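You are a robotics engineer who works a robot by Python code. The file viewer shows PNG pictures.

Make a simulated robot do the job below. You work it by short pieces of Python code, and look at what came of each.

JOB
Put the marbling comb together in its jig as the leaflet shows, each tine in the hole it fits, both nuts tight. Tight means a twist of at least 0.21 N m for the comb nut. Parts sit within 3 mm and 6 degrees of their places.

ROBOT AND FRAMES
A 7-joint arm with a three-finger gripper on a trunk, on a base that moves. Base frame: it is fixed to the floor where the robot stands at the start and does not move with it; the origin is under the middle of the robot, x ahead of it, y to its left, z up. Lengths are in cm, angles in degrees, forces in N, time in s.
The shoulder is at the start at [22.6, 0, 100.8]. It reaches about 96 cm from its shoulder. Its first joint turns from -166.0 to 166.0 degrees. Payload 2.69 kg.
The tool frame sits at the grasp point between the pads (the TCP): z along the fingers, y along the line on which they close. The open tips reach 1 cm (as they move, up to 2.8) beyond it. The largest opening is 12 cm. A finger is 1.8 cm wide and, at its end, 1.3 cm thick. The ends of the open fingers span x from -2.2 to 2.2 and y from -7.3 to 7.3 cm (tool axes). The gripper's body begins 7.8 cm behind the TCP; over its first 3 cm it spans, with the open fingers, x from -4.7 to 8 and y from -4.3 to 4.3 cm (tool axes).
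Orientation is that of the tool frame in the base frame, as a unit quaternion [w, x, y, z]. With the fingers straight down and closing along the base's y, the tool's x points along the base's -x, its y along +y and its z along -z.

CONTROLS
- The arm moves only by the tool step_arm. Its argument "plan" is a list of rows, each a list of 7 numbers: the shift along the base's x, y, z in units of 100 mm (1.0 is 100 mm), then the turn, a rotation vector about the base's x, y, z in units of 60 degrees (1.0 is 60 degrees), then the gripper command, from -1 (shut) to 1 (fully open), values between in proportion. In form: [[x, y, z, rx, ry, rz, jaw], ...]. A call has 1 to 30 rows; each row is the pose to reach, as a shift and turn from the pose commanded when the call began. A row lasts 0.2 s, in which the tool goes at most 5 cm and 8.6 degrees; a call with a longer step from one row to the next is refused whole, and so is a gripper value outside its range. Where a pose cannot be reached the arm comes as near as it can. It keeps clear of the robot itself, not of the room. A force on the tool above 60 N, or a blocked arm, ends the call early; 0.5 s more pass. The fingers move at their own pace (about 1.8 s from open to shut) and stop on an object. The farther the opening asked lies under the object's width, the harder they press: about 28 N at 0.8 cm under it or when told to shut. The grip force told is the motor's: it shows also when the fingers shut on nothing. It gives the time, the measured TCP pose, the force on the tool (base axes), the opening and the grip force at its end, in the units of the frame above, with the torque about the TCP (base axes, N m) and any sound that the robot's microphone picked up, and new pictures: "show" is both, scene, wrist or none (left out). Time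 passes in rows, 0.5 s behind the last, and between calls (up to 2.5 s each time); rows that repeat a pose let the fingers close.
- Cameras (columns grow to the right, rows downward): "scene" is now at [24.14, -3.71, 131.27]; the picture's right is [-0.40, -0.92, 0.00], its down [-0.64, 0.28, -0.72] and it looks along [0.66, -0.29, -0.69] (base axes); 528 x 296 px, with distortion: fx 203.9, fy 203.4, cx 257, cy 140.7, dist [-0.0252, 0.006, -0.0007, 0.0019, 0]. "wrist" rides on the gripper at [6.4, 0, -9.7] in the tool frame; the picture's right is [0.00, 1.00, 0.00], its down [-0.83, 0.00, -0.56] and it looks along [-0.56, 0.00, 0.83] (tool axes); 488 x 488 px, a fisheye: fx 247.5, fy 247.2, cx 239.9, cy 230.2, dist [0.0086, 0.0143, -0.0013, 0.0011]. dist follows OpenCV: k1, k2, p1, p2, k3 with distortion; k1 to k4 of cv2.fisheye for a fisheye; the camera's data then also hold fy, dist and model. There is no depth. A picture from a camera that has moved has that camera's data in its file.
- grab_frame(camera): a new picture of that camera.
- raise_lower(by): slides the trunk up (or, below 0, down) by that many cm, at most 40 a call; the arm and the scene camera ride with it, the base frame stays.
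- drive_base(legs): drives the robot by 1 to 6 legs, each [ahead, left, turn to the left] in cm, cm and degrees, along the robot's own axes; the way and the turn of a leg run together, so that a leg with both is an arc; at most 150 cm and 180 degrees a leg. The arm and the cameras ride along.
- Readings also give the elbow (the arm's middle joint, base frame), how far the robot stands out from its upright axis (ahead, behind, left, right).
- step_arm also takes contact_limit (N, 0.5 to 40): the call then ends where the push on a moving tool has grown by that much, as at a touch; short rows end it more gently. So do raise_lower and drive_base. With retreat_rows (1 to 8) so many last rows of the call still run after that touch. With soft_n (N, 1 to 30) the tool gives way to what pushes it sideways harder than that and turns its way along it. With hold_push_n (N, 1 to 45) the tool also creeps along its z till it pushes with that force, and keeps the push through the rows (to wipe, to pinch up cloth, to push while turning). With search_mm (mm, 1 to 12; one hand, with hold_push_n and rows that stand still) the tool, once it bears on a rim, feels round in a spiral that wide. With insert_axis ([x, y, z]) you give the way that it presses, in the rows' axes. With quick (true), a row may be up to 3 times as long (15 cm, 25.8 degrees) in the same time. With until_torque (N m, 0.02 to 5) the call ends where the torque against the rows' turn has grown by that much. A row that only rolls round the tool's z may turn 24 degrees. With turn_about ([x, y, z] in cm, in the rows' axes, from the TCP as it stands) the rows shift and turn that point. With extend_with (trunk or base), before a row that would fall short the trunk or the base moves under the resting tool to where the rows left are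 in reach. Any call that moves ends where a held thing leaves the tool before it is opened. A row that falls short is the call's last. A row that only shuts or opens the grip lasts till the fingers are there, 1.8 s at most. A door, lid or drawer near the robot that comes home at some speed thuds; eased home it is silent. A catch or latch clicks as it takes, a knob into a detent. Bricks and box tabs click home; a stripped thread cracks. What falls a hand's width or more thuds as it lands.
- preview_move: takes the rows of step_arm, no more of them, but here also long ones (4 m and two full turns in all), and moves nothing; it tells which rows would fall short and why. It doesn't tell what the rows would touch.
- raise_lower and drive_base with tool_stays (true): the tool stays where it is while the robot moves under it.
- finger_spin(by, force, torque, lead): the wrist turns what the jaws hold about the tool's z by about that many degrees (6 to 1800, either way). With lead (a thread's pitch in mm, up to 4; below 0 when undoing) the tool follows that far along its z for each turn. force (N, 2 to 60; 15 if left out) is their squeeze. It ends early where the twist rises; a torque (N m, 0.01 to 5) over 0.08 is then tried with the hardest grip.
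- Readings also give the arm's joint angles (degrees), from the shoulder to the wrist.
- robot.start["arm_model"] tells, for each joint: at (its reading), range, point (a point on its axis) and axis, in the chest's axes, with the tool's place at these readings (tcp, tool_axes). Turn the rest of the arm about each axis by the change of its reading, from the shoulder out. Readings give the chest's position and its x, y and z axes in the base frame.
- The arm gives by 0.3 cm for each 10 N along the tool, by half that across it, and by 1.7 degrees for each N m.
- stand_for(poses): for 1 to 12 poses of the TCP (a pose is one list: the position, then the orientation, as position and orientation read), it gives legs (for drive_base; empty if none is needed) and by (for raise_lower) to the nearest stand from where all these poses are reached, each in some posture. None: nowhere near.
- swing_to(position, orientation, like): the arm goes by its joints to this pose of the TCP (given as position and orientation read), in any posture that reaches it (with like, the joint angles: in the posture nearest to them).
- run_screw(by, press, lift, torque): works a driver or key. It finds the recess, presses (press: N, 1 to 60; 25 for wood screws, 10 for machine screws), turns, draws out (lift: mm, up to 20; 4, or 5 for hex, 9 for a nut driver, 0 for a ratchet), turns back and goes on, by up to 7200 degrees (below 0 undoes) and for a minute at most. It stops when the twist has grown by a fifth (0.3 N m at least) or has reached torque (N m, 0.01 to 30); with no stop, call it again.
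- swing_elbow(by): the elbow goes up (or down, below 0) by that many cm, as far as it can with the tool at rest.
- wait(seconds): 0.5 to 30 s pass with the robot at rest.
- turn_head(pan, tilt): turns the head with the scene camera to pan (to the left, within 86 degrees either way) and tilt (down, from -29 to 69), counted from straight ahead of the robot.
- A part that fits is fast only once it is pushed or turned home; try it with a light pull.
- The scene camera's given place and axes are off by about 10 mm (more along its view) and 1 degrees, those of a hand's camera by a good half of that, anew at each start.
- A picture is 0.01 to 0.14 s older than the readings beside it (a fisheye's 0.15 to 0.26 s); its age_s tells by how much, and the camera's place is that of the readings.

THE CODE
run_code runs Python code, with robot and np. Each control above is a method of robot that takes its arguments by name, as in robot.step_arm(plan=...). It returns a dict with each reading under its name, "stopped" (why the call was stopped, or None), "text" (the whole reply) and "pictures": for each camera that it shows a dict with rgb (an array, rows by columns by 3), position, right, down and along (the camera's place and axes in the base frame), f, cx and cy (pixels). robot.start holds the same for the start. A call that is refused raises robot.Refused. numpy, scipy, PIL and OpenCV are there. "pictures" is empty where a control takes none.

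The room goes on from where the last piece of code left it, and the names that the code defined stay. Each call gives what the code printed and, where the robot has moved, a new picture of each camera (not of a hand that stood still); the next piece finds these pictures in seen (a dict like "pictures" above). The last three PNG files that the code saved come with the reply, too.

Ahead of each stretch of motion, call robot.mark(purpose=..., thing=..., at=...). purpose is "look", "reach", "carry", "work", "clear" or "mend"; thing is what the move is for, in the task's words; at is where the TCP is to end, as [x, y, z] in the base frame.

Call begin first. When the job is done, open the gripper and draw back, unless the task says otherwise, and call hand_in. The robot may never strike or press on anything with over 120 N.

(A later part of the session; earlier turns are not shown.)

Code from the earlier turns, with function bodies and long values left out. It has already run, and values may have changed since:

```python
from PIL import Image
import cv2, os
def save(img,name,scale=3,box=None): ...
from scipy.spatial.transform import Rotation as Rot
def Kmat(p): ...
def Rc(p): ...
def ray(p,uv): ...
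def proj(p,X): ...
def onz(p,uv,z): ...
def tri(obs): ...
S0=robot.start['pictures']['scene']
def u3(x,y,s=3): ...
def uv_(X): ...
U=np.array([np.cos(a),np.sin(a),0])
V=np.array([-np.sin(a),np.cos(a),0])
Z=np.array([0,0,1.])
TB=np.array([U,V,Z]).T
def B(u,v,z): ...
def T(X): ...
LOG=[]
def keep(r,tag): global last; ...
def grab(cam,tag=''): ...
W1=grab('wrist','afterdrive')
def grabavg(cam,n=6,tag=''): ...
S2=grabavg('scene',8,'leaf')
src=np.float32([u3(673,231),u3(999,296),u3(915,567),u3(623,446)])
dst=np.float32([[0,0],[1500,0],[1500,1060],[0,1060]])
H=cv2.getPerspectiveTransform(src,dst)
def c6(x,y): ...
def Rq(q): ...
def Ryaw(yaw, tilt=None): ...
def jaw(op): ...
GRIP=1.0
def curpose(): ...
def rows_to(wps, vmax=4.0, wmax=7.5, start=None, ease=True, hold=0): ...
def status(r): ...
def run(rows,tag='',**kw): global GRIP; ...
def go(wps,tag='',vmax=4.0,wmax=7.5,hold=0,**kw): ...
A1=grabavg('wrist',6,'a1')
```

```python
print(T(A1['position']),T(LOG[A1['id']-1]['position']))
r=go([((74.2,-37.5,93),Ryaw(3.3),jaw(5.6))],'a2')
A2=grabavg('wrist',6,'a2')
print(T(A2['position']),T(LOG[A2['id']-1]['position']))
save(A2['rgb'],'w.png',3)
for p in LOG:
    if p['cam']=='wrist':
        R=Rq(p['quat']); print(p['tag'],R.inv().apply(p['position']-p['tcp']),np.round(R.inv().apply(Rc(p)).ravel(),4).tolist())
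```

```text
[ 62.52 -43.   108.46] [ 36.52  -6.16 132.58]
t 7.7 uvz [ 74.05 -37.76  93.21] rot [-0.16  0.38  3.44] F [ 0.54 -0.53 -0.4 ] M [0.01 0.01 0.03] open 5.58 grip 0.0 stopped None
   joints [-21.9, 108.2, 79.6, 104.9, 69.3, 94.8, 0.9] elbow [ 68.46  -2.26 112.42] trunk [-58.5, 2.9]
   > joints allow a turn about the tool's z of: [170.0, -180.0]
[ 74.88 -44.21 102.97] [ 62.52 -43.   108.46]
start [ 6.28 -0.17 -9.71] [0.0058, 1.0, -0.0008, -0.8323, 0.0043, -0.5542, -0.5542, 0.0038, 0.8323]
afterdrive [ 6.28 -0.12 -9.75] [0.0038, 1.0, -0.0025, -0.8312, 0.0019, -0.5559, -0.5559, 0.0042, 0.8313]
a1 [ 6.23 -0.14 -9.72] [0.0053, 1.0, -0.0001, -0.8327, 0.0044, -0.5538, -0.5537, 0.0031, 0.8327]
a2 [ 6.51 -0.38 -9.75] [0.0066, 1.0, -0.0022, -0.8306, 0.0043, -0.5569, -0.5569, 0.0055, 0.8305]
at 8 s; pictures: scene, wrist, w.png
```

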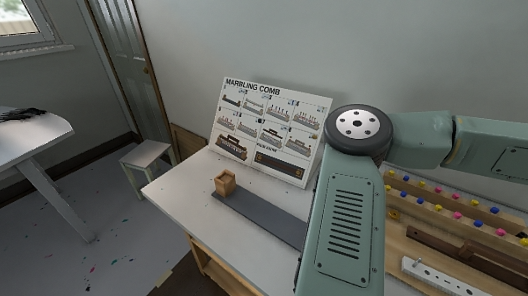

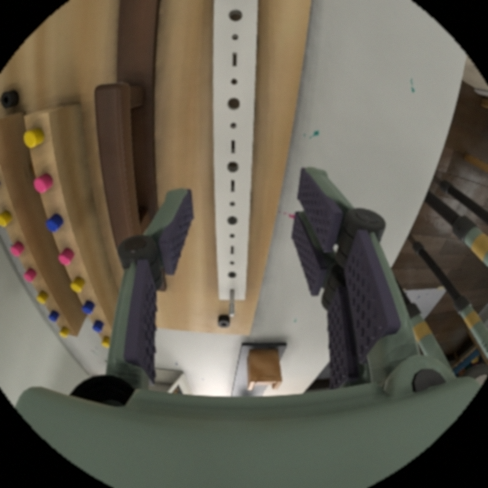

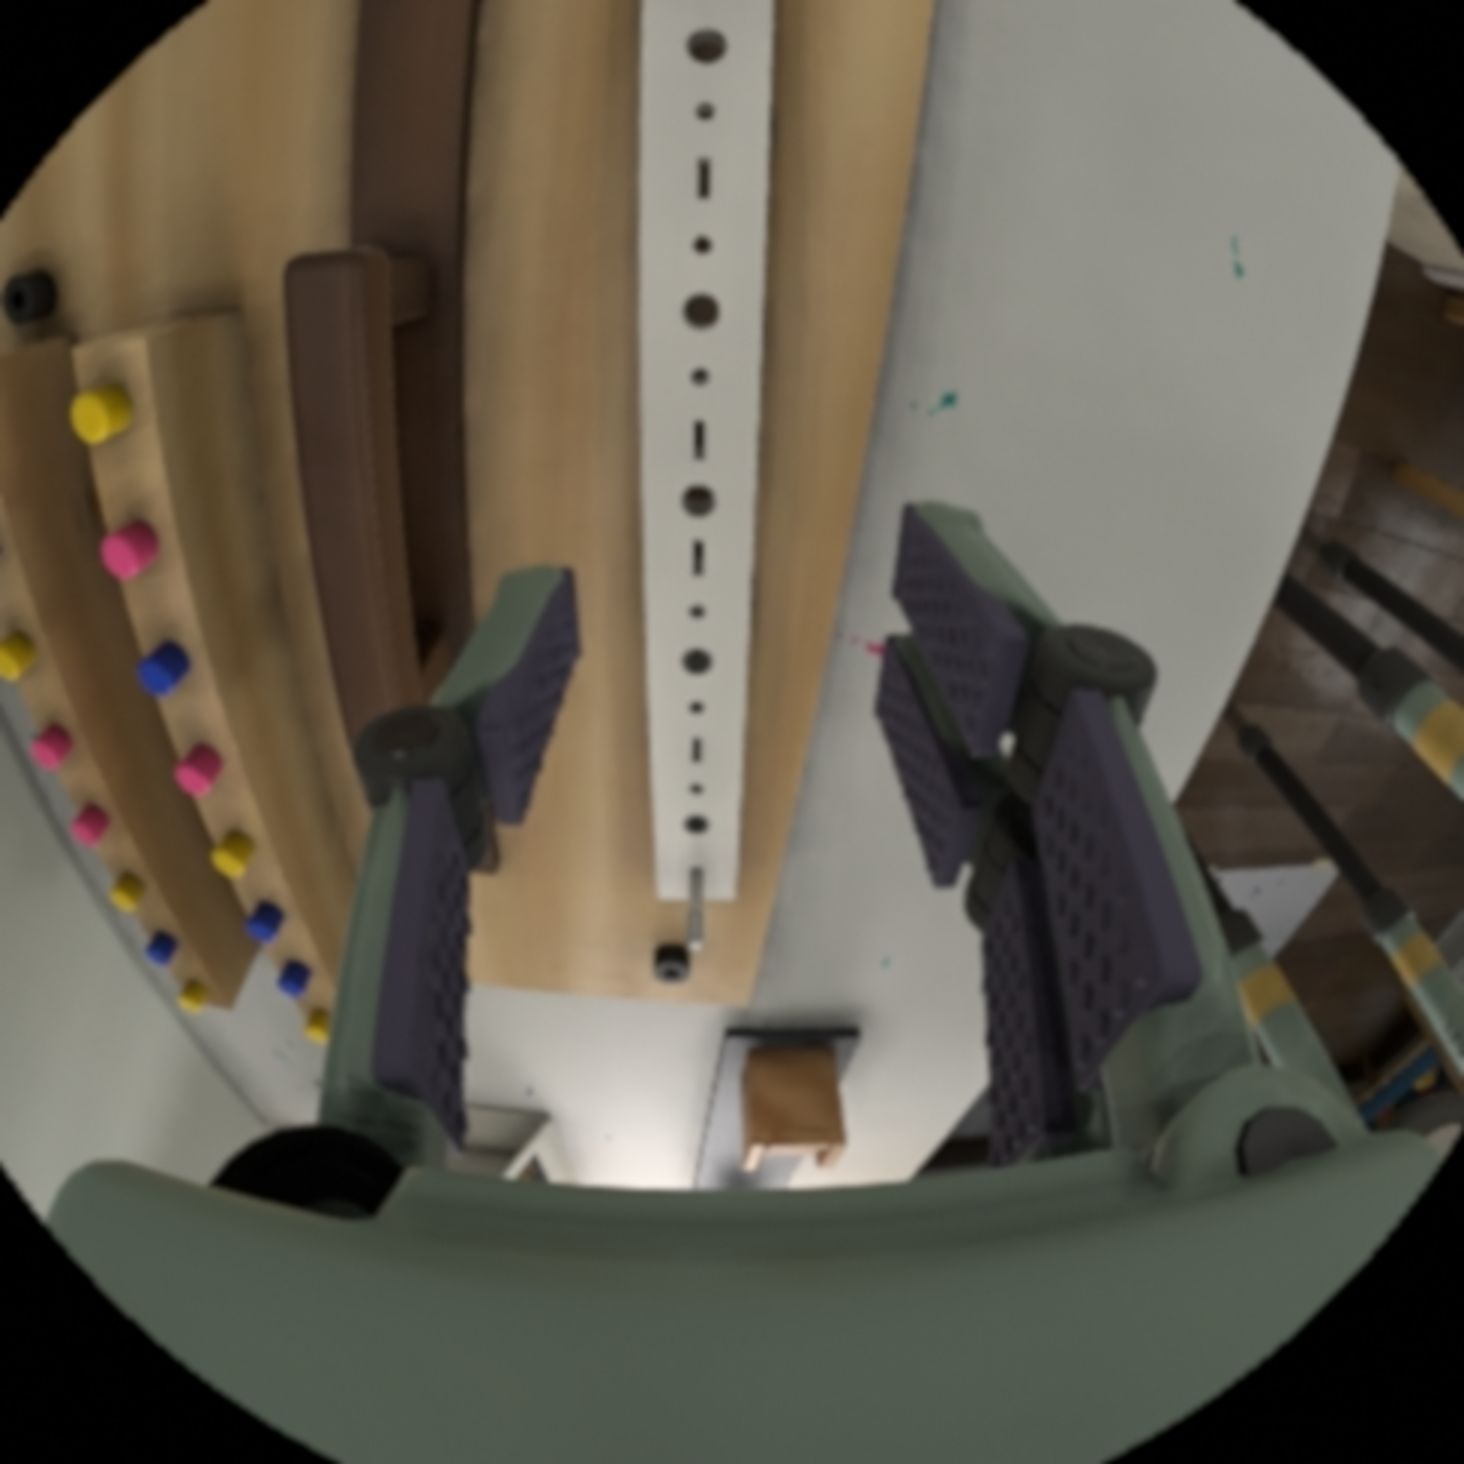

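```python
r=robot.grab_frame(camera='wrist'); print({k:v for k,v in r.items() if k!='pictures'})
p=r['pictures']['wrist']; print(T(p['position']),np.round(Rc(p).ravel(),4).tolist(),p['age_s'])
p=seen['wrist']; print(T(p['position']),np.round(Rc(p).ravel(),4).tolist(),p['age_s'])
p=A2; print(T(p['position']),np.round(Rc(p).ravel(),4).tolist(),p['age_s'])
print(last['pictures'].keys())
print([m for m in dir(robot) if not m.startswith('_')])
```

```text
{'stopped': None, 'text': 'taken', 'taken': ''}
[ 74.88 -44.21 102.97] [-0.9478, 0.3187, 0.009, 0.2699, 0.787, 0.5548, 0.1698, 0.5283, -0.8319] 0.21
[ 74.88 -44.21 102.97] [-0.9478, 0.3187, 0.009, 0.2699, 0.787, 0.5548, 0.1698, 0.5283, -0.8319] 0.21
[ 74.88 -44.21 102.97] [-0.9478, 0.3187, 0.009, 0.2699, 0.787, 0.5548, 0.1698, 0.5283, -0.8319] 0.21
dict_keys([])
['Refused', 'start']
at 8 s; pictures: none, as the robot has not moved
```

```python
print(last['text'])
r=keep(robot.wait(seconds=0.5),'w'); print(r['text']); status(r)
p=grab('wrist','a2b'); R=Rq(p['quat']); print(T(p['position']),R.inv().apply(p['position']-p['tcp']),np.round(R.inv().apply(Rc(p)).ravel(),4).tolist())
```

```text
time: 7.7
position: [54.07, -63.13, 93.21]
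orientation: [-0.003, -0.581, 0.814, 0.002]
contact_force: [0.3, -0.7, -0.4]
ft_torque: [0.01, 0.01, 0.03]
opening: 5.58
grasp_force: 0.0
joint angles: [-21.9, 108.2, 79.6, 104.9, 69.3, 94.8, 0.9]
elbow: [62.43, -28.18, 112.42]
joints allow a turn about the tool's z of: [170.0, -180.0]
trunk travel left (down, up): [-58.5, 2.9]
robot x, y, heading: [7.31, -15.67, -22.4]
stands out: [66.2, 30.6, 30.6, 34.7]
chest position: [19.03, -20.67, 100.73]
chest axes: [[0.9246, -0.381, 0.0001], [0.381, 0.9246, 0.0], [-0.0001, 0.0, 1.0]]
head pan, tilt: [35.0, 36.1]
time: 8.2
position: [54.06, -63.12, 93.21]
orientation: [-0.003, -0.58, 0.815, 0.002]
contact_force: [-0.7, -0.4, -0.3]
mean force: [-0.14, 0.48, 0.29]
ft_torque: [-0.02, -0.01, -0.02]
opening: 5.58
grasp_force: 0.0
joint angles: [-21.9, 108.2, 79.6, 105.0, 69.3, 94.8, 1.0]
elbow: [62.43, -28.18, 112.42]
trunk travel left (down, up): [-58.5, 2.9]
robot x, y, heading: [7.31, -15.67, -22.4]
stands out: [66.2, 30.6, 30.6, 34.7]
chest position: [19.04, -20.67, 100.73]
chest axes: [[0.9246, -0.381, 0.0], [0.381, 0.9246, 0.0], [0.0, 0.0, 1.0]]
head pan, tilt: [35.0, 36.1]
t 8.2 uvz [ 74.03 -37.76  93.21] rot [-0.16  0.38  3.28] F [-0.49 -0.64 -0.3 ] M [-0.01 -0.02 -0.02] open 5.58 grip 0.0 stopped None
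   joints [-21.9, 108.2, 79.6, 105.0, 69.3, 94.8, 1.0] elbow [ 68.46  -2.26 112.42] trunk [-58.5, 2.9]
   > mean force: [-0.14, 0.48, 0.29]
[ 74.58 -44.18 102.95] [ 6.47 -0.12 -9.72] [0.008, 0.9999, -0.0002, -0.8307, 0.0065, -0.5568, -0.5568, 0.0046, 0.8306]
at 8 s; pictures: scene, wrist
```

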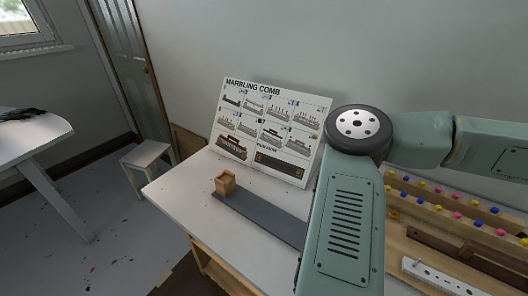

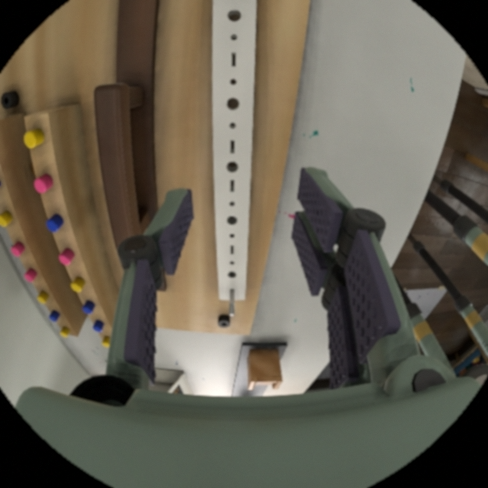

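```python
from scipy.optimize import least_squares
from scipy import ndimage as ndi
A2=grabavg('wrist',6,'a2c')
W1a=[p for p in LOG if p['tag']=='afterdrive'][0]
def blob(p,uv,rad,mode='dark',it=2,lo=0.3,hi=0.7):
    img=p.get('avg',p['rgb']).astype(np.float32); uv=np.array(uv,float); s=4
    for _ in range(it):
        n=int(rad*s); g=np.arange(-n,n+1)/s; X,Y=np.meshgrid(g,g)
        pa=cv2.remap(img,(X+uv[0]).astype(np.float32),(Y+uv[1]).astype(np.float32),cv2.INTER_CUBIC)
        rr=np.hypot(X,Y); ring=(rr>rad*0.8)&(rr<=rad)
        R_,G_,B_=pa[...,0],pa[...,1],pa[...,2]; S_=R_+G_+B_+20
        f={'dark':-pa.mean(2),'blue':(B_-0.5*(R_+G_))/S_,'yellow':(G_-B_)/S_,'pink':(R_+B_-2*G_)/S_,'teal':(G_-R_),'red':(R_-G_),'light':pa.mean(2)}[mode]
        bg=np.median(f[ring]); pk=np.percentile(f[rr<rad*0.6],97)
        w=np.clip(((f-bg)/(pk-bg+1e-6)-lo)/(hi-lo),0,1)*(rr<=rad)
        lab,nn=ndi.label(w>0)
        if nn==0: return None
        sc=[(w*(lab==i+1)*np.exp(-rr**2/(2*(rad/2)**2))).sum() for i in range(nn)]
        w=w*(lab==np.argmax(sc)+1)
        uv=uv+np.array([(w*X).sum(),(w*Y).sum()])/w.sum()
    return uv
OBS=[] # (picture id, name, uv, sigma)
def add(p,name,uv,rad=None,mode='dark',sig=0.3):
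    if rad:
        u=blob(p,uv,rad,mode)
        if u is None or np.linalg.norm(u-uv)>2.5: print('bad',p['tag'],name,uv,u); return
        uv=u
    OBS.append((p['id'],name,np.array(uv,float),sig))
# holes numbered 0 (right, -V) .. 14 (left)
hA1=[(356,421),(393,446),(431,473),(469,499),(508,525),(546,552),(585,578),(622,604),(659,629),(694,654),(728,677),(761,701),(793,722),(822,743),(850,763)]
hA2=[(704,46),(703,111),(702,178),(701,245),(700,311),(699,377),(698,440),(697,500),(697,557),(696,611),(696,661),(696,707),(696,750),(696,789),(696,824)]
hW1=[(261,253),(316,253),(369,252),(423,251),(477,250),(532,249),(585,246),(640,243),(694,240),(747,237),(800,233),(853,229),(904,225),(955,220),(1005,215)]
KIND='BYPYBYPBPYBYPYB'
for i in range(15):
    add(A1,f'h{i}',u3(*hA1[i]),{'B':7,'Y':5,'P':8}[KIND[i]]); add(A2,f'h{i}',u3(*hA2[i]),{'B':10 if i<9 else 7,'Y':6,'P':10}[KIND[i]])
    if KIND[i]=='B': add(W1a,f'h{i}',c6(*hW1[i]),4.5,sig=0.4)
FR='YPBPYBBY'; BK='BYPPYBY'  # from right to left
col={'Y':'yellow','P':'pink','B':'blue'}
fA1=[(330,837),(402,883),(473,924),(540,961),(603,994),(660,1022),(713,1046),(762,1067)]
bA1=[(344,942),(406,978),(467,1011),(526,1039),(581,1063),(632,1084),(680,1103)]
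fA2=[(100,414),(129,549),(163,668),(198,769),(232,853),(264,922),(293,978),(319,1025)]
bA2=[None,(12,656),(52,747),(90,825),(127,891),(161,948),(192,996)]
fW1=[(509,570),(610,569),(709,565),(807,560),(902,553),(993,544),(1081,534),(1164,524)]
bW1=[(591,637),(683,636),(772,631),(859,625),(944,615),(1026,606),(1104,596)]
for i in range(8):
    add(A1,f'f{i}',u3(*fA1[i]),9,col[FR[i]],0.5) if i>0 else None
    if i<7: add(A2,f'f{i}',u3(*fA2[i]),15 if i<3 else 11,col[FR[i]],0.5)
    add(W1a,f'f{i}',c6(*fW1[i]),6,col[FR[i]],0.5)
for i in range(7):
    add(A1,f'b{i}',u3(*bA1[i]),7.5,col[BK[i]],0.5)
    if i>1: add(A2,f'b{i}',u3(*bA2[i]),10,col[BK[i]],0.5)
    add(W1a,f'b{i}',c6(*bW1[i]),5,col[BK[i]],0.5)
add(A1,'s_teal',u3(689,395),5,'teal');add(A2,'s_teal',u3(948,400),5,'teal');add(W1a,'s_teal',c6(547,36),4,'teal',0.4);add(LOG[1],'s_teal',u3(215,718),4,'teal',0.5)
add(A1,'s_teal2',u3(735,87),4,'teal');add(A2,'s_teal2',u3(1238,270),4,'teal')
add(A1,'s_red',u3(843,557),6,'red');add(W1a,'s_red',c6(835,50),4,'red',0.4);add(LOG[1],'s_red',u3(529,750),4,'red',0.4)
add(A1,'blackL',u3(961,857),9,sig=.5);add(A2,'blackL',u3(672,962),8,sig=.7);add(W1a,'blackL',c6(1246,189),6.5,sig=.5);add(LOG[1],'blackL',u3(558,933),7,sig=.5)
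add(A2,'s_teal3',u3(885,962),4,'teal',.4);add(LOG[1],'s_teal3',u3(636,820),4,'teal',.4)
add(A1,'capL',u3(739,887),4);add(W1a,'capL',c6(995,356),3,sig=.5);add(A1,'capR',u3(228,525),5);add(W1a,'capR',c6(207,367),3,sig=.5)
add(LOG[1],'h14',u3(415,892),4.5,sig=.4);add(LOG[1],'h10',u3(316,860),4.5,sig=.4);add(LOG[1],'h0',u3(100,779),4,sig=.5)
for n,px in zip(['f3','f4','f5','f6','f7'],[(329,1035),(374,1051),(421,1066),(469,1080),(516,1095)]): add(LOG[1],n,u3(*px),6,col[FR[int(n[1])]],.5)
MOUNT0=(np.array([6.4,0,-9.7]),Rot.from_matrix(np.array([[0.0055,1,-0.001],[-0.8317,0.004,-0.5552],[-0.5552,0.004,0.8317]]).T))
def toolpose(p):
    R1=Rq(p['quat']); R2=Rot.from_matrix(Rc(p).T)*MOUNT0[1].inv()
    return p['tcp'],Rot.from_rotvec((R2*R1.inv()).as_rotvec()*0.5)*R1
MX=np.zeros(6)
def campose(p,mx=None,d=None):
    mx=MX if mx is None else mx
    if '_tp' not in p: p['_tp']=toolpose(p)
    t,R=p['_tp']
    if d is None: d=p.get('d')
    if d is not None: t=t+d[:3]; R=Rot.from_rotvec(np.radians(d[3:]))*R
    Rm=(R*Rot.from_rotvec(np.radians(mx[3:]))*MOUNT0[1]).as_matrix()
    q={k:p[k] for k in('f','fy','cx','cy','dist','model')}
    q.update(position=t+R.apply(MOUNT0[0]+mx[:3]),right=Rm[:,0],down=Rm[:,1],along=Rm[:,2]); return q
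LOOSE={A1['id']:(0.1,0.25),1:(0.1,0.15),W1a['id']:(0.1,0.2)}
def BA(verbose=True,extra=None):
    global MX,LM,COV
    cnt={}
    for o in OBS: cnt.setdefault(o[1],set()).add(o[0])
    names=[n for n in cnt if len(cnt[n])>1]; obs=[o for o in OBS if o[1] in names]; ids=sorted({o[0] for o in obs})
    X0=np.array([tri([(campose(LOG[o[0]]),o[2]) for o in obs if o[1]==n])[0] for n in names])
    by={i:([names.index(o[1]) for o in obs if o[0]==i],np.array([o[2] for o in obs if o[0]==i]),np.array([o[3] for o in obs if o[0]==i])) for i in ids}
    def f(x,full=False):
        mx=x[:6]; D=x[6:6+6*len(ids)].reshape(-1,6); X=x[6+6*len(ids):].reshape(-1,3); res=[]
        for k,i in enumerate(ids):
            j,uv,sg=by[i]; res.append(((proj(campose(LOG[i],mx,D[k]),X[j])-uv)/sg[:,None]).ravel())
        if full: return res
        for k,i in enumerate(ids):
            sp,sr=LOOSE.get(i,(0.025,0.08)); res+= [D[k,:3]/sp,D[k,3:]/sr]
        res+=[mx[:3]/0.5,mx[3:]/0.7]
        if extra: res.append(np.atleast_1d(extra(dict(zip(names,X)),mx)))
        return np.concatenate(res)
    s=least_squares(f,np.r_[MX,np.zeros(6*len(ids)),X0.ravel()],loss='soft_l1',f_scale=1.5,x_scale=0.1)
    MX=s.x[:6]; D=s.x[6:6+6*len(ids)].reshape(-1,6); LM=dict(zip(names,T(s.x[6+6*len(ids):].reshape(-1,3))))
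    COV=np.linalg.pinv(s.jac.T@s.jac)
    for k,i in enumerate(ids): LOG[i]['d']=D[k]
    print('mount',np.round(MX,3).tolist(),'+-',np.sqrt(np.diag(COV))[:6])
    if verbose:
        for k,(i,rr) in enumerate(zip(ids,f(s.x,True))):
            e=np.abs(rr.reshape(-1,2)).max(1); print(i,LOG[i]['tag'],'rms',np.sqrt((rr**2).mean()).round(2),'d',D[k],[(names[by[i][0][j]],round(e[j],1)) for j in np.where(e>2.5)[0]])
BA()
for k,v in LM.items(): print(k,v)
```

```text
mount [-0.107, -0.3, 0.002, -0.225, 0.136, -0.523] +- [0.16 0.16 0.5  0.18 0.17 0.29]
1 start rms 24.05 d [ 0.01 -0.02  0.03 -0.07  0.01  0.04] [('s_red', np.float64(117.8))]
3 afterdrive rms 4.71 d [-0.03  0.04  0.01  0.09 -0.17 -0.02] [('s_red', np.float64(31.5))]
6 a1 rms 0.2 d [ 0.05 -0.04 -0.1  -0.02  0.14  0.13] []
9 a2c rms 0.28 d [-0.    0.    0.   -0.   -0.   -0.01] []
h0 [ 75.38 -49.64  82.65]
h1 [ 75.29 -47.86  82.64]
h2 [ 75.18 -46.06  82.7 ]
h3 [ 75.09 -44.27  82.66]
h4 [ 75.   -42.49  82.59]
h5 [ 74.91 -40.71  82.64]
h6 [ 74.81 -38.9   82.61]
h7 [ 74.71 -37.1   82.58]
h8 [ 74.62 -35.33  82.6 ]
h9 [ 74.52 -33.51  82.58]
h10 [ 74.42 -31.72  82.58]
h11 [ 74.33 -29.93  82.59]
h12 [ 74.23 -28.13  82.56]
h13 [ 74.13 -26.34  82.56]
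h14 [ 74.04 -24.54  82.55]
f0 [ 90.81 -41.08  86.8 ]
f1 [ 90.8  -37.11  86.96]
f2 [ 90.9  -33.11  86.93]
f3 [ 90.98 -29.16  86.95]
f4 [ 91.14 -25.14  86.9 ]
f5 [ 91.21 -21.14  86.93]
f6 [ 91.31 -17.15  86.89]
f7 [ 91.24 -13.26  86.72]
b0 [ 98.57 -37.24  86.8 ]
b1 [ 98.86 -33.19  86.47]
b2 [ 98.57 -29.25  86.79]
b3 [ 98.58 -25.31  86.84]
b4 [ 98.72 -21.26  86.65]
b5 [ 98.86 -17.23  86.82]
b6 [ 98.95 -13.22  86.54]
s_teal [ 67.23 -40.4   80.32]
s_teal2 [ 57.62 -47.    80.33]
s_red [ 68.8  -29.41  75.83]
blackL [ 74.71 -14.38  81.6 ]
s_teal3 [ 63.49 -12.62  80.19]
capL [ 84.33 -21.67  81.44]
capR [ 83.13 -52.5   82.35]
at 8 s; pictures: none, as the robot has not moved
```

```python
OBS[:]=[o for o in OBS if not(o[0]==1 and o[1]=='s_red')]
BA()
def toolcam(mx=None):
    mx=MX if mx is None else mx
    Rm=(Rot.from_rotvec(np.radians(mx[3:]))*MOUNT0[1]).as_matrix()
    q={k:A2[k] for k in('f','fy','cx','cy','dist','model')}
    q.update(position=MOUNT0[0]+mx[:3],right=Rm[:,0],down=Rm[:,1],along=Rm[:,2]); return q
def ony(c,uv,y):
    d=ray(c,uv); t=(y-c['position'][1])/d[:,1]; return c['position']+d*t[:,None]
c=toolcam()
for op,L in ((12.02,[((367,616),-1),((391,702),-1),((1119,555),1),((1091,648),1),((1081,689),1),((1053,766),1),((208,805),-1),((268,900),-1)]),(5.58,[((570,568),-1),((580,650),-1),((908,504),1),((892,594),1),((888,636),1),((876,710),1)])):
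    for px,sg in L: print(op,px,ony(c,u3(*px),sg*op/2)[0])
save(A1['rgb'],'w.png',12,(90,195,150,260)); save(A1['rgb'],'w2.png',12,(340,175,410,270)); save(A2['rgb'],'w3.png',8,(150,155,340,260))
```

```text
mount [-0.128, -0.276, 0.001, -0.28, 0.132, -0.487] +- [0.16 0.16 0.5  0.17 0.17 0.29]
1 start rms 0.49 d [ 0.   -0.    0.03 -0.05  0.    0.02] []
3 afterdrive rms 0.44 d [-0.01  0.03 -0.01  0.04 -0.13  0.01] []
6 a1 rms 0.18 d [ 0.03 -0.05 -0.09 -0.02  0.19  0.13] []
9 a2c rms 0.27 d [-0.    0.    0.    0.    0.   -0.01] []
12.02 (367, 616) [ 0.95 -6.01  0.5 ]
12.02 (391, 702) [-0.84 -6.01  0.58]
12.02 (1119, 555) [2.43 6.01 0.02]
12.02 (1091, 648) [0.7  6.01 0.09]
12.02 (1081, 689) [-0.07  6.01  0.02]
12.02 (1053, 766) [-1.82  6.01  0.11]
12.02 (208, 805) [ 1.2  -6.01 -4.49]
12.02 (268, 900) [-0.59 -6.01 -4.33]
5.58 (570, 568) [ 0.97 -2.79  2.19]
5.58 (580, 650) [-0.84 -2.79  2.41]
5.58 (908, 504) [2.58 2.79 1.25]
5.58 (892, 594) [0.85 2.79 1.52]
5.58 (888, 636) [0.1  2.79 1.39]
5.58 (876, 710) [-1.51  2.79  1.44]
at 8 s; pictures: w.png, w2.png, w3.png
```

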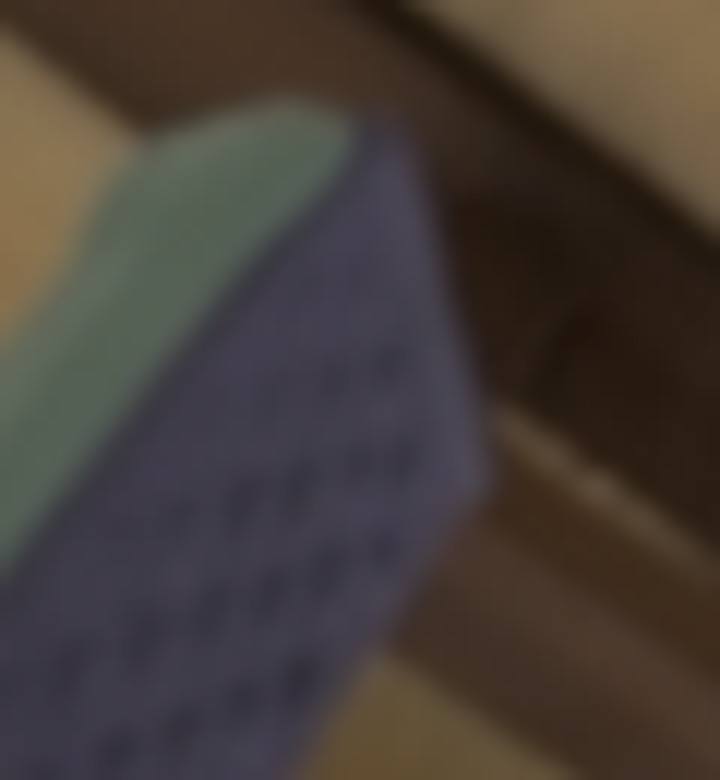

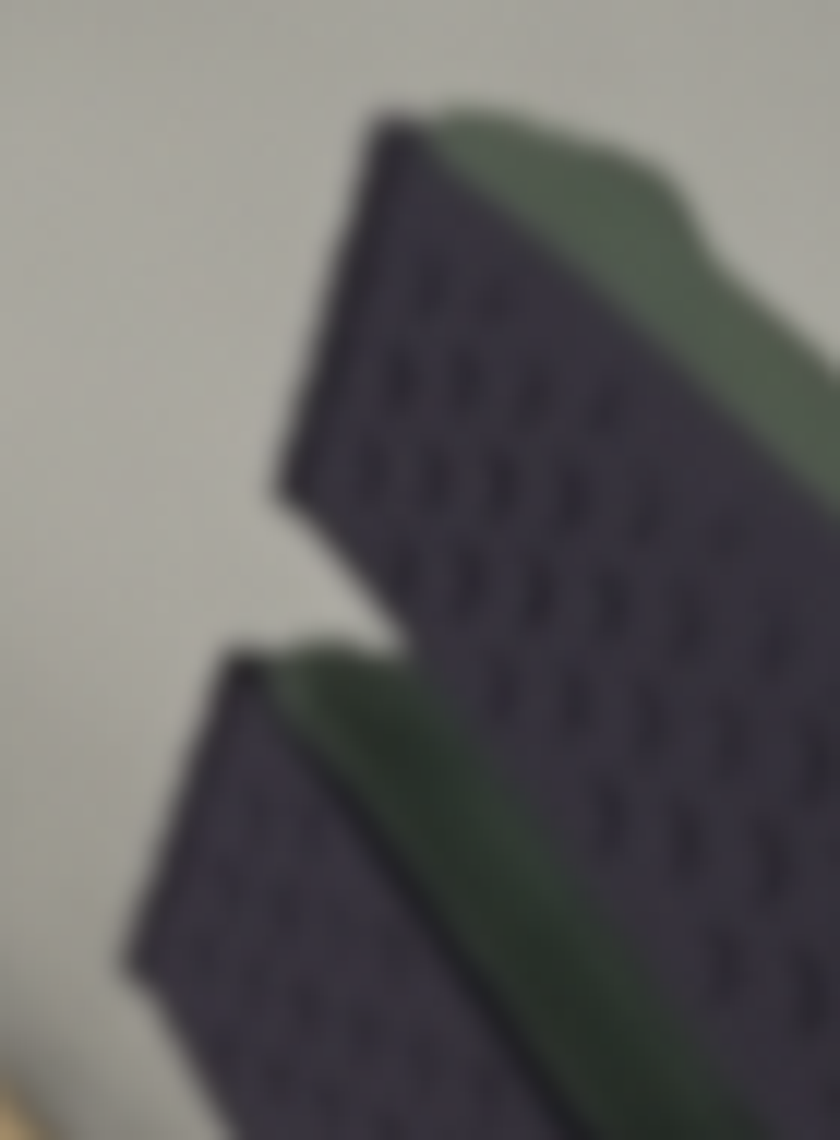

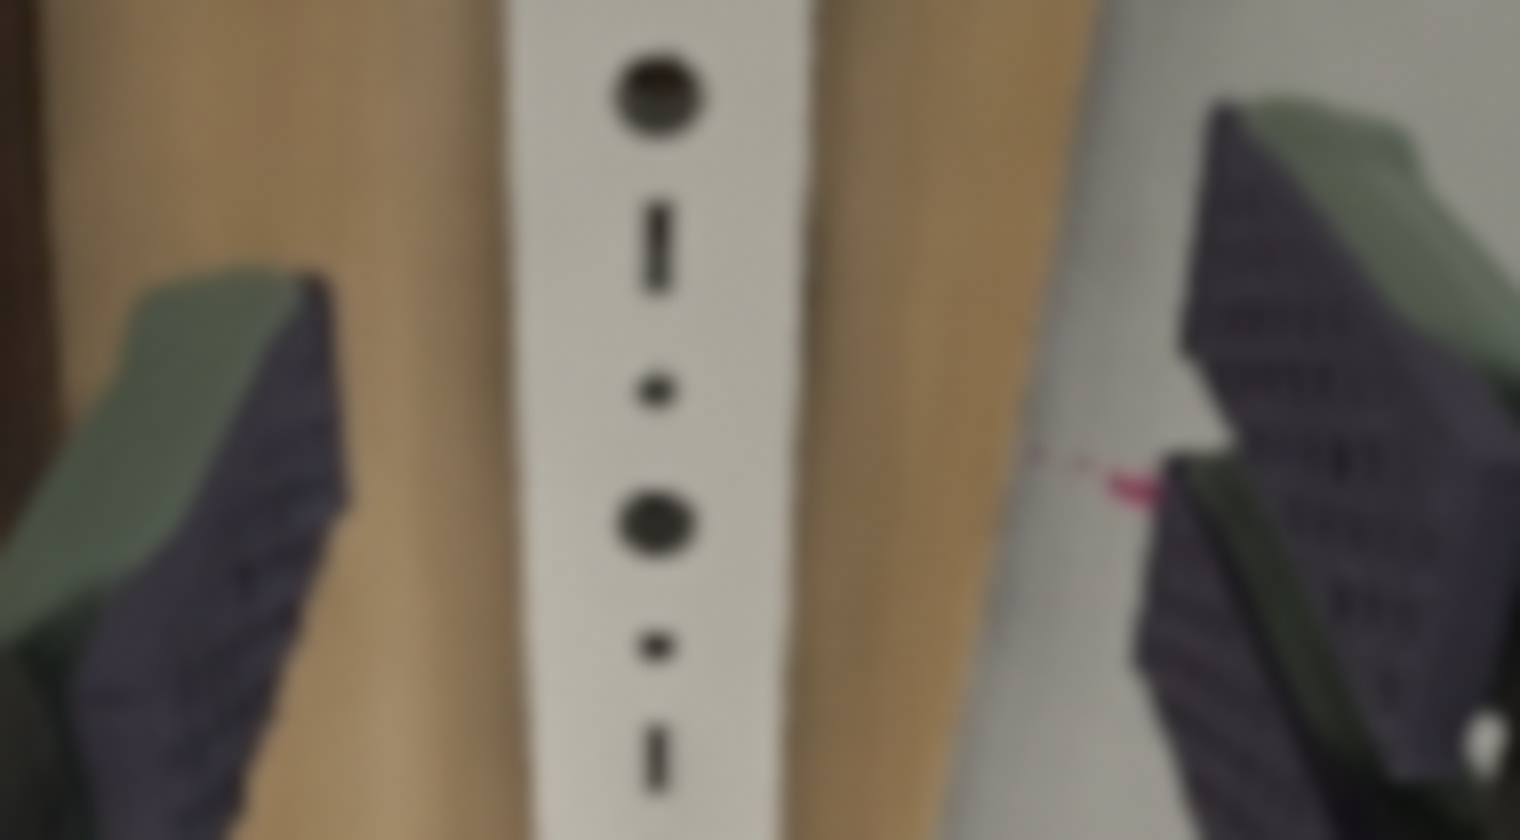

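```python
FING=[(12.02,[(122.9,203.7),(131.0,235.4),(371.0,183.9),(362.0,215.5),(358.5,228.7),(349.5,255.0)]),(5.58,[(190.6,188.6),(193.3,217.7),(301.1,167.1),(297.1,198.6),(295.6,211.4),(291.2,237.1)])]
FX=np.array([.9,-.9,2.2,.4,-.4,-2.2]); FS=np.array([-1,-1,1,1,1,1])
def fingpts(mx):
    c=toolcam(mx); return [np.array([ony(c,px,s*op/2)[0] for px,s in zip(L,FS)]) for op,L in FING]
def extra(L,mx):
    res=[]
    for k,P in enumerate(fingpts(mx)):
        res+=list((P[:,0]-FX)/0.15); res+=list((P[:,2]-P[:,2].mean())/0.2)
        if k==0: res.append((P[:,2].mean()-0.9)/0.1)
    H=np.array([L[f'h{i}'] for i in range(15)])
    res.append((np.linalg.norm(H[14]-H[0])-25.2)/0.03); res+=list((H[:,2]-H[:,2].mean())/0.03)
    return np.array(res)
BA(extra=extra)
for P in fingpts(MX): print(P)
for k in ('h0','h7','h14','f1','f6','b2','b5','s_teal','s_teal2','s_teal3','s_red','blackL','capR','capL'): print(k,LM[k])
zb=np.mean([LM[f'h{i}'][2] for i in range(15)])
def W(p,uv,z): return T(onz(campose(p),uv,z))
for px in [(641,200),(768,200),(643,500),(756,500),(658,898),(735,899)]: print(px,W(A2,u3(*px),zb))
for px in [(289,324),(251,395),(938,786),(297,386),(888,789)]: print(px,W(A1,u3(*px),zb))
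save(A1['rgb'],'w.png',12,(70,95,150,195)); save(A1['rgb'],'w2.png',12,(240,235,360,330))
```

```text
mount [-0.279, -0.457, 0.493, -0.439, 0.121, -0.733] +- [0.05 0.04 0.1  0.14 0.14 0.18]
1 start rms 0.56 d [-0.04  0.02  0.03 -0.03  0.02  0.01] []
3 afterdrive rms 0.44 d [-0.    0.08 -0.01  0.11 -0.05  0.04] []
6 a1 rms 0.21 d [-0.01  0.04 -0.08  0.05  0.25  0.14] []
9 a2c rms 0.31 d [ 0.   -0.01  0.    0.01 -0.02 -0.  ] []
[[ 0.9  -6.01  0.89]
 [-1.01 -6.01  0.92]
 [ 2.19  6.01  0.87]
 [ 0.4   6.01  0.89]
 [-0.38  6.01  0.85]
 [-2.2   6.01  0.88]]
[[ 0.99 -2.79  2.33]
 [-0.78 -2.79  2.38]
 [ 2.23  2.79  2.45]
 [ 0.46  2.79  2.41]
 [-0.28  2.79  2.33]
 [-2.04  2.79  2.41]]
h0 [ 75.49 -49.48  82.06]
h7 [ 74.76 -36.91  82.06]
h14 [ 74.04 -24.34  82.06]
f1 [ 90.89 -36.87  86.38]
f6 [ 91.28 -16.93  86.38]
b2 [ 98.59 -28.99  86.23]
b5 [ 98.84 -16.98  86.28]
s_teal [ 67.27 -40.25  79.82]
s_teal2 [ 57.67 -46.89  79.86]
s_teal3 [ 63.46 -12.49  79.78]
s_red [ 67.92 -31.19  79.94]
blackL [ 74.66 -14.21  81.17]
capR [ 83.18 -52.27  81.82]
capL [ 84.28 -21.47  80.98]
(641, 200) [[ 76.75 -45.23  82.06]]
(768, 200) [[ 73.52 -45.46  82.06]]
(643, 500) [[ 76.3  -36.82  82.06]]
(756, 500) [[ 73.07 -37.04  82.06]]
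(658, 898) [[ 75.39 -19.92  82.06]]
(735, 899) [[ 72.18 -20.07  82.06]]
(289, 324) [[ 74.03 -53.86  82.06]]
(251, 395) [[ 77.35 -53.84  82.06]]
(938, 786) [[ 72.13 -20.04  82.06]]
(297, 386) [[ 75.83 -52.28  82.06]]
(888, 789) [[ 73.87 -21.77  82.06]]
at 8 s; pictures: w.png, w2.png
```

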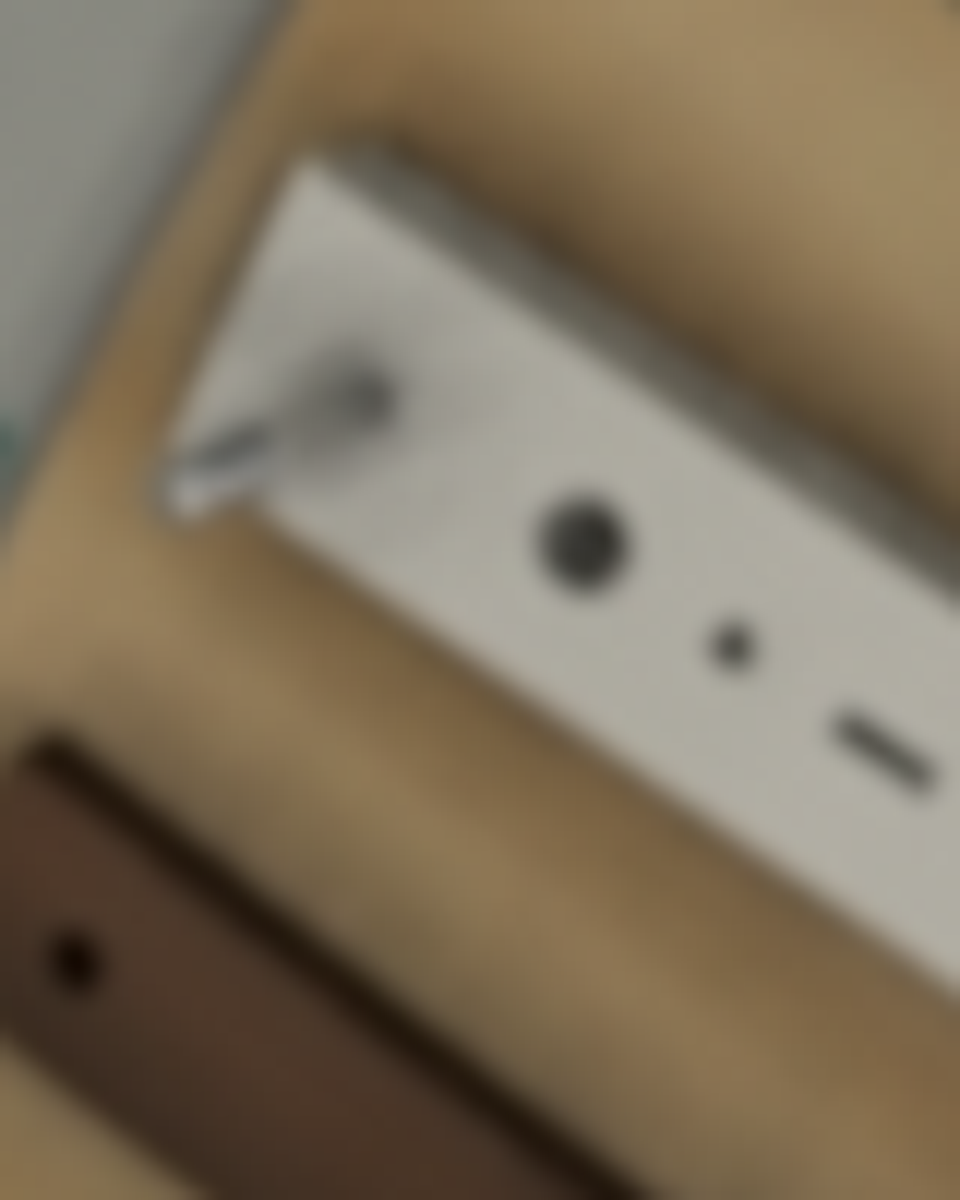

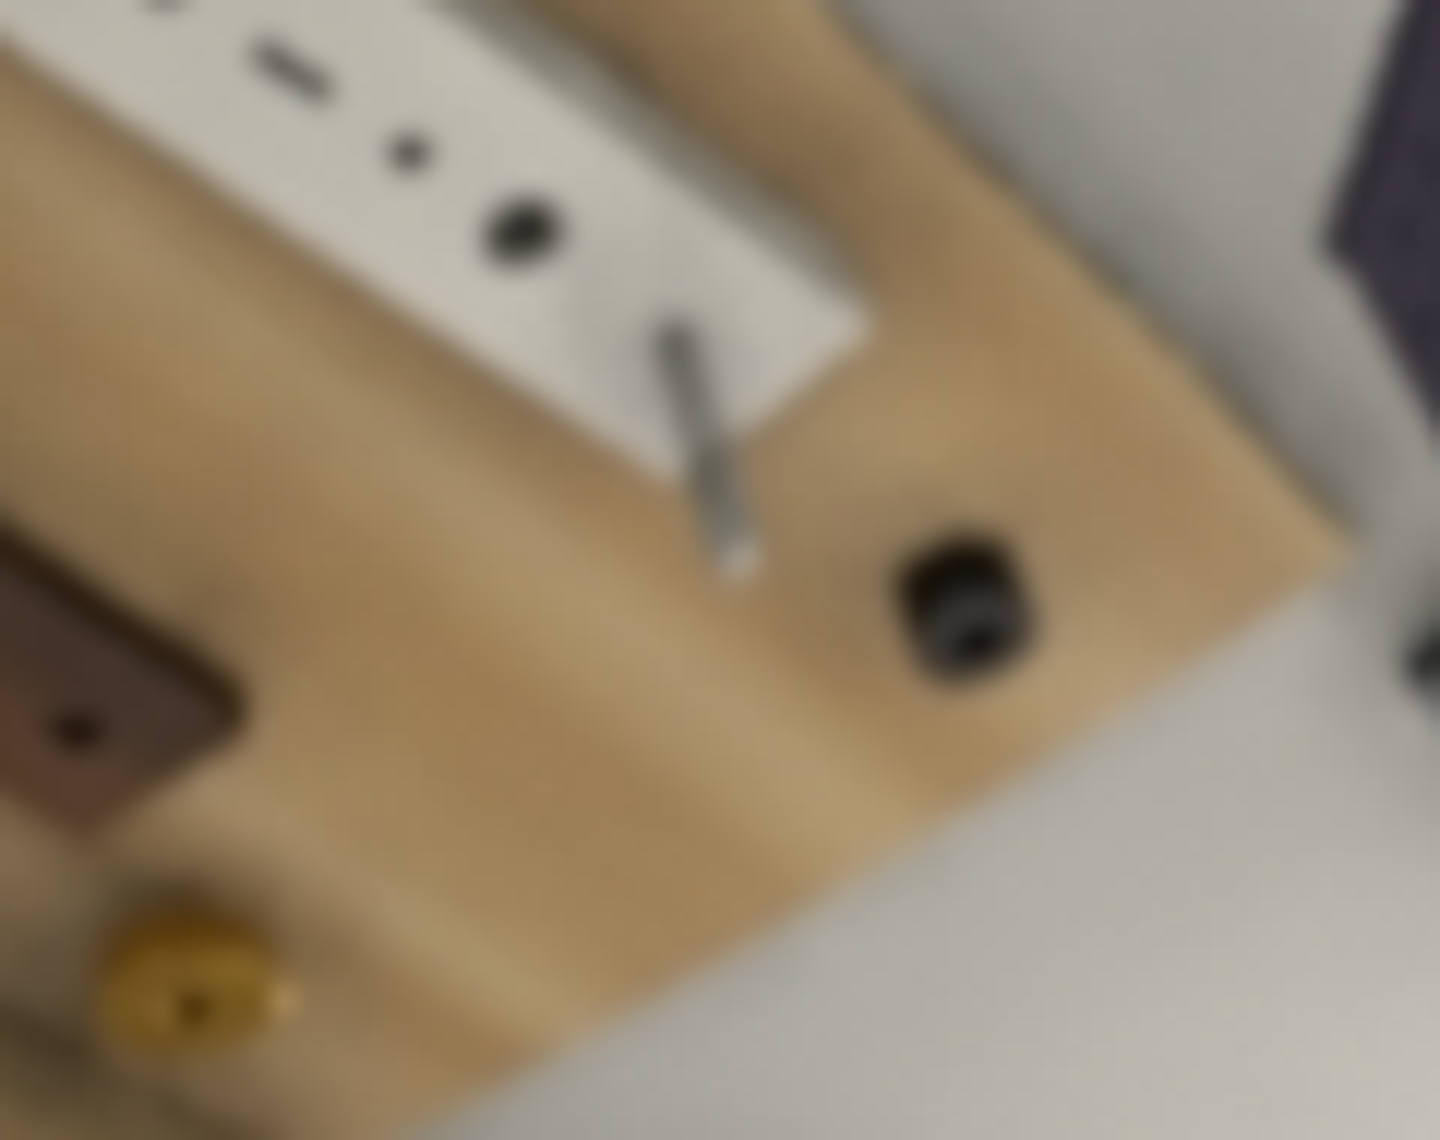

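```python
def rows_to(wps,vmax=4.0,wmax=7.5,start=None,hold=1):
    p0,R0=curpose() if start is None else start
    P=[p0]+[B(*w[0]) for w in wps]; Rs=[R0]+[w[1] for w in wps]; G=[GRIP]+[w[2] for w in wps]
    vs=[(w[3] if len(w)>3 else vmax) for w in wps]
    L=np.array([max(np.linalg.norm(P[i+1]-P[i])/vs[i],np.degrees((Rs[i+1]*Rs[i].inv()).magnitude())/wmax,0.3) for i in range(len(wps))])
    C=np.r_[0,np.cumsum(L)]; tot=C[-1]
    n=max(int(np.ceil(tot-1.55)),0); st=np.array([0.6]+[1]*n+[0.65,0.3]) if tot>1 else np.array([0.65,0.35])
    ss=np.cumsum(st)/st.sum()*tot
    rows=[]
    for s in ss:
        i=min(np.searchsorted(C,s-1e-9)-1,len(wps)-1); i=max(i,0); f=(s-C[i])/L[i]
        p=P[i]+(P[i+1]-P[i])*f; R=Rot.from_rotvec((Rs[i+1]*Rs[i].inv()).as_rotvec()*f)*Rs[i]
        rows.append([*((p-p0)/10),*(np.degrees((R*R0.inv()).as_rotvec())/60),float(np.clip(G[i]+(G[i+1]-G[i])*f,-1,1))])
    rows+=[rows[-1]]*hold
    return [[float(x) for x in r] for r in rows]
def status(r):
    p=T(r['position']); R=Rq(r['orientation']); e=T(np.degrees((R*Ryaw(0).inv()).as_rotvec()))
    print('t',r['time'],'uvz',p,'rot',e,'F',T(r.get('mean force',r['contact_force'])),'M',T(r['ft_torque']),'open',r['opening'],'grip',r['grasp_force'],'stopped',r['stopped'])
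    print('   joints',r['joint angles'],'elbow',T(r['elbow']),'trunk',r['trunk travel left (down, up)'][1])
    known=('time','position','orientation','contact_force','ft_torque','opening','grasp_force','joint angles','elbow','trunk travel','robot x','stands out','chest','head pan','mean force','joints allow')
    for l in r['text'].split('\n'):
        if not l.startswith(known): print('   >',l)
def go(wps,tag='',vmax=4.0,wmax=7.5,hold=1,**kw):
    return run(rows_to(wps,vmax,wmax,hold=hold),tag,**kw)
def grip(op,n=1,tag='grip'):
    return run([[0,0,0,0,0,0,jaw(op)]]*n,tag)
robot.mark(purpose='reach',thing='tine bar',at=list(B(74.76,-36.91,83.7)))
r=go([((74.76,-36.91,87.5),Ryaw(3.3),jaw(5.0)),((74.76,-36.91,83.7),Ryaw(3.3),jaw(4.6),1.5)],'a3',vmax=3)
A3=grabavg('wrist',6,'a3')
def overlay(p,pts,name='w.png',scale=3,box=None,lines=()):
    im=Image.fromarray(p['rgb']); b=box or (0,0,im.width,im.height); im=im.crop(b); im=np.array(im.resize((int(im.width*scale),int(im.height*scale)),Image.BICUBIC))
    c=campose(p) if p['cam']=='wrist' else p
    def px(X): return (proj(c,np.array(X).reshape(-1,3)@TB.T)-b[:2]+.5)*scale-.5
    if len(pts):
        for u in px(pts): cv2.drawMarker(im,tuple(int(round(x)) for x in u),(255,0,0),cv2.MARKER_CROSS,9,1)
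    for ln in lines:
        ln=np.array(ln,float); X=np.concatenate([np.linspace(ln[i],ln[i+1],12) for i in range(len(ln)-1)])
        cv2.polylines(im,[np.round(px(X)*16).astype(np.int32)],False,(0,255,0),1,cv2.LINE_AA,4)
    Image.fromarray(im).save(name)
overlay(A3,[LM[f'h{i}'] for i in range(15)])
```

```text
t 9.9 uvz [ 74.75 -36.84  83.83] rot [ 0.06 -0.32  3.44] F [-0.87 -0.25  0.6 ] M [ 0.02 -0.02  0.  ] open 4.6 grip 0.1 stopped None
   joints [-23.3, 101.9, 88.5, 110.2, 78.6, 87.3, -0.1] elbow [ 68.92  -1.39 108.22] trunk 2.9
at 10 s; pictures: scene, wrist, w.png
```

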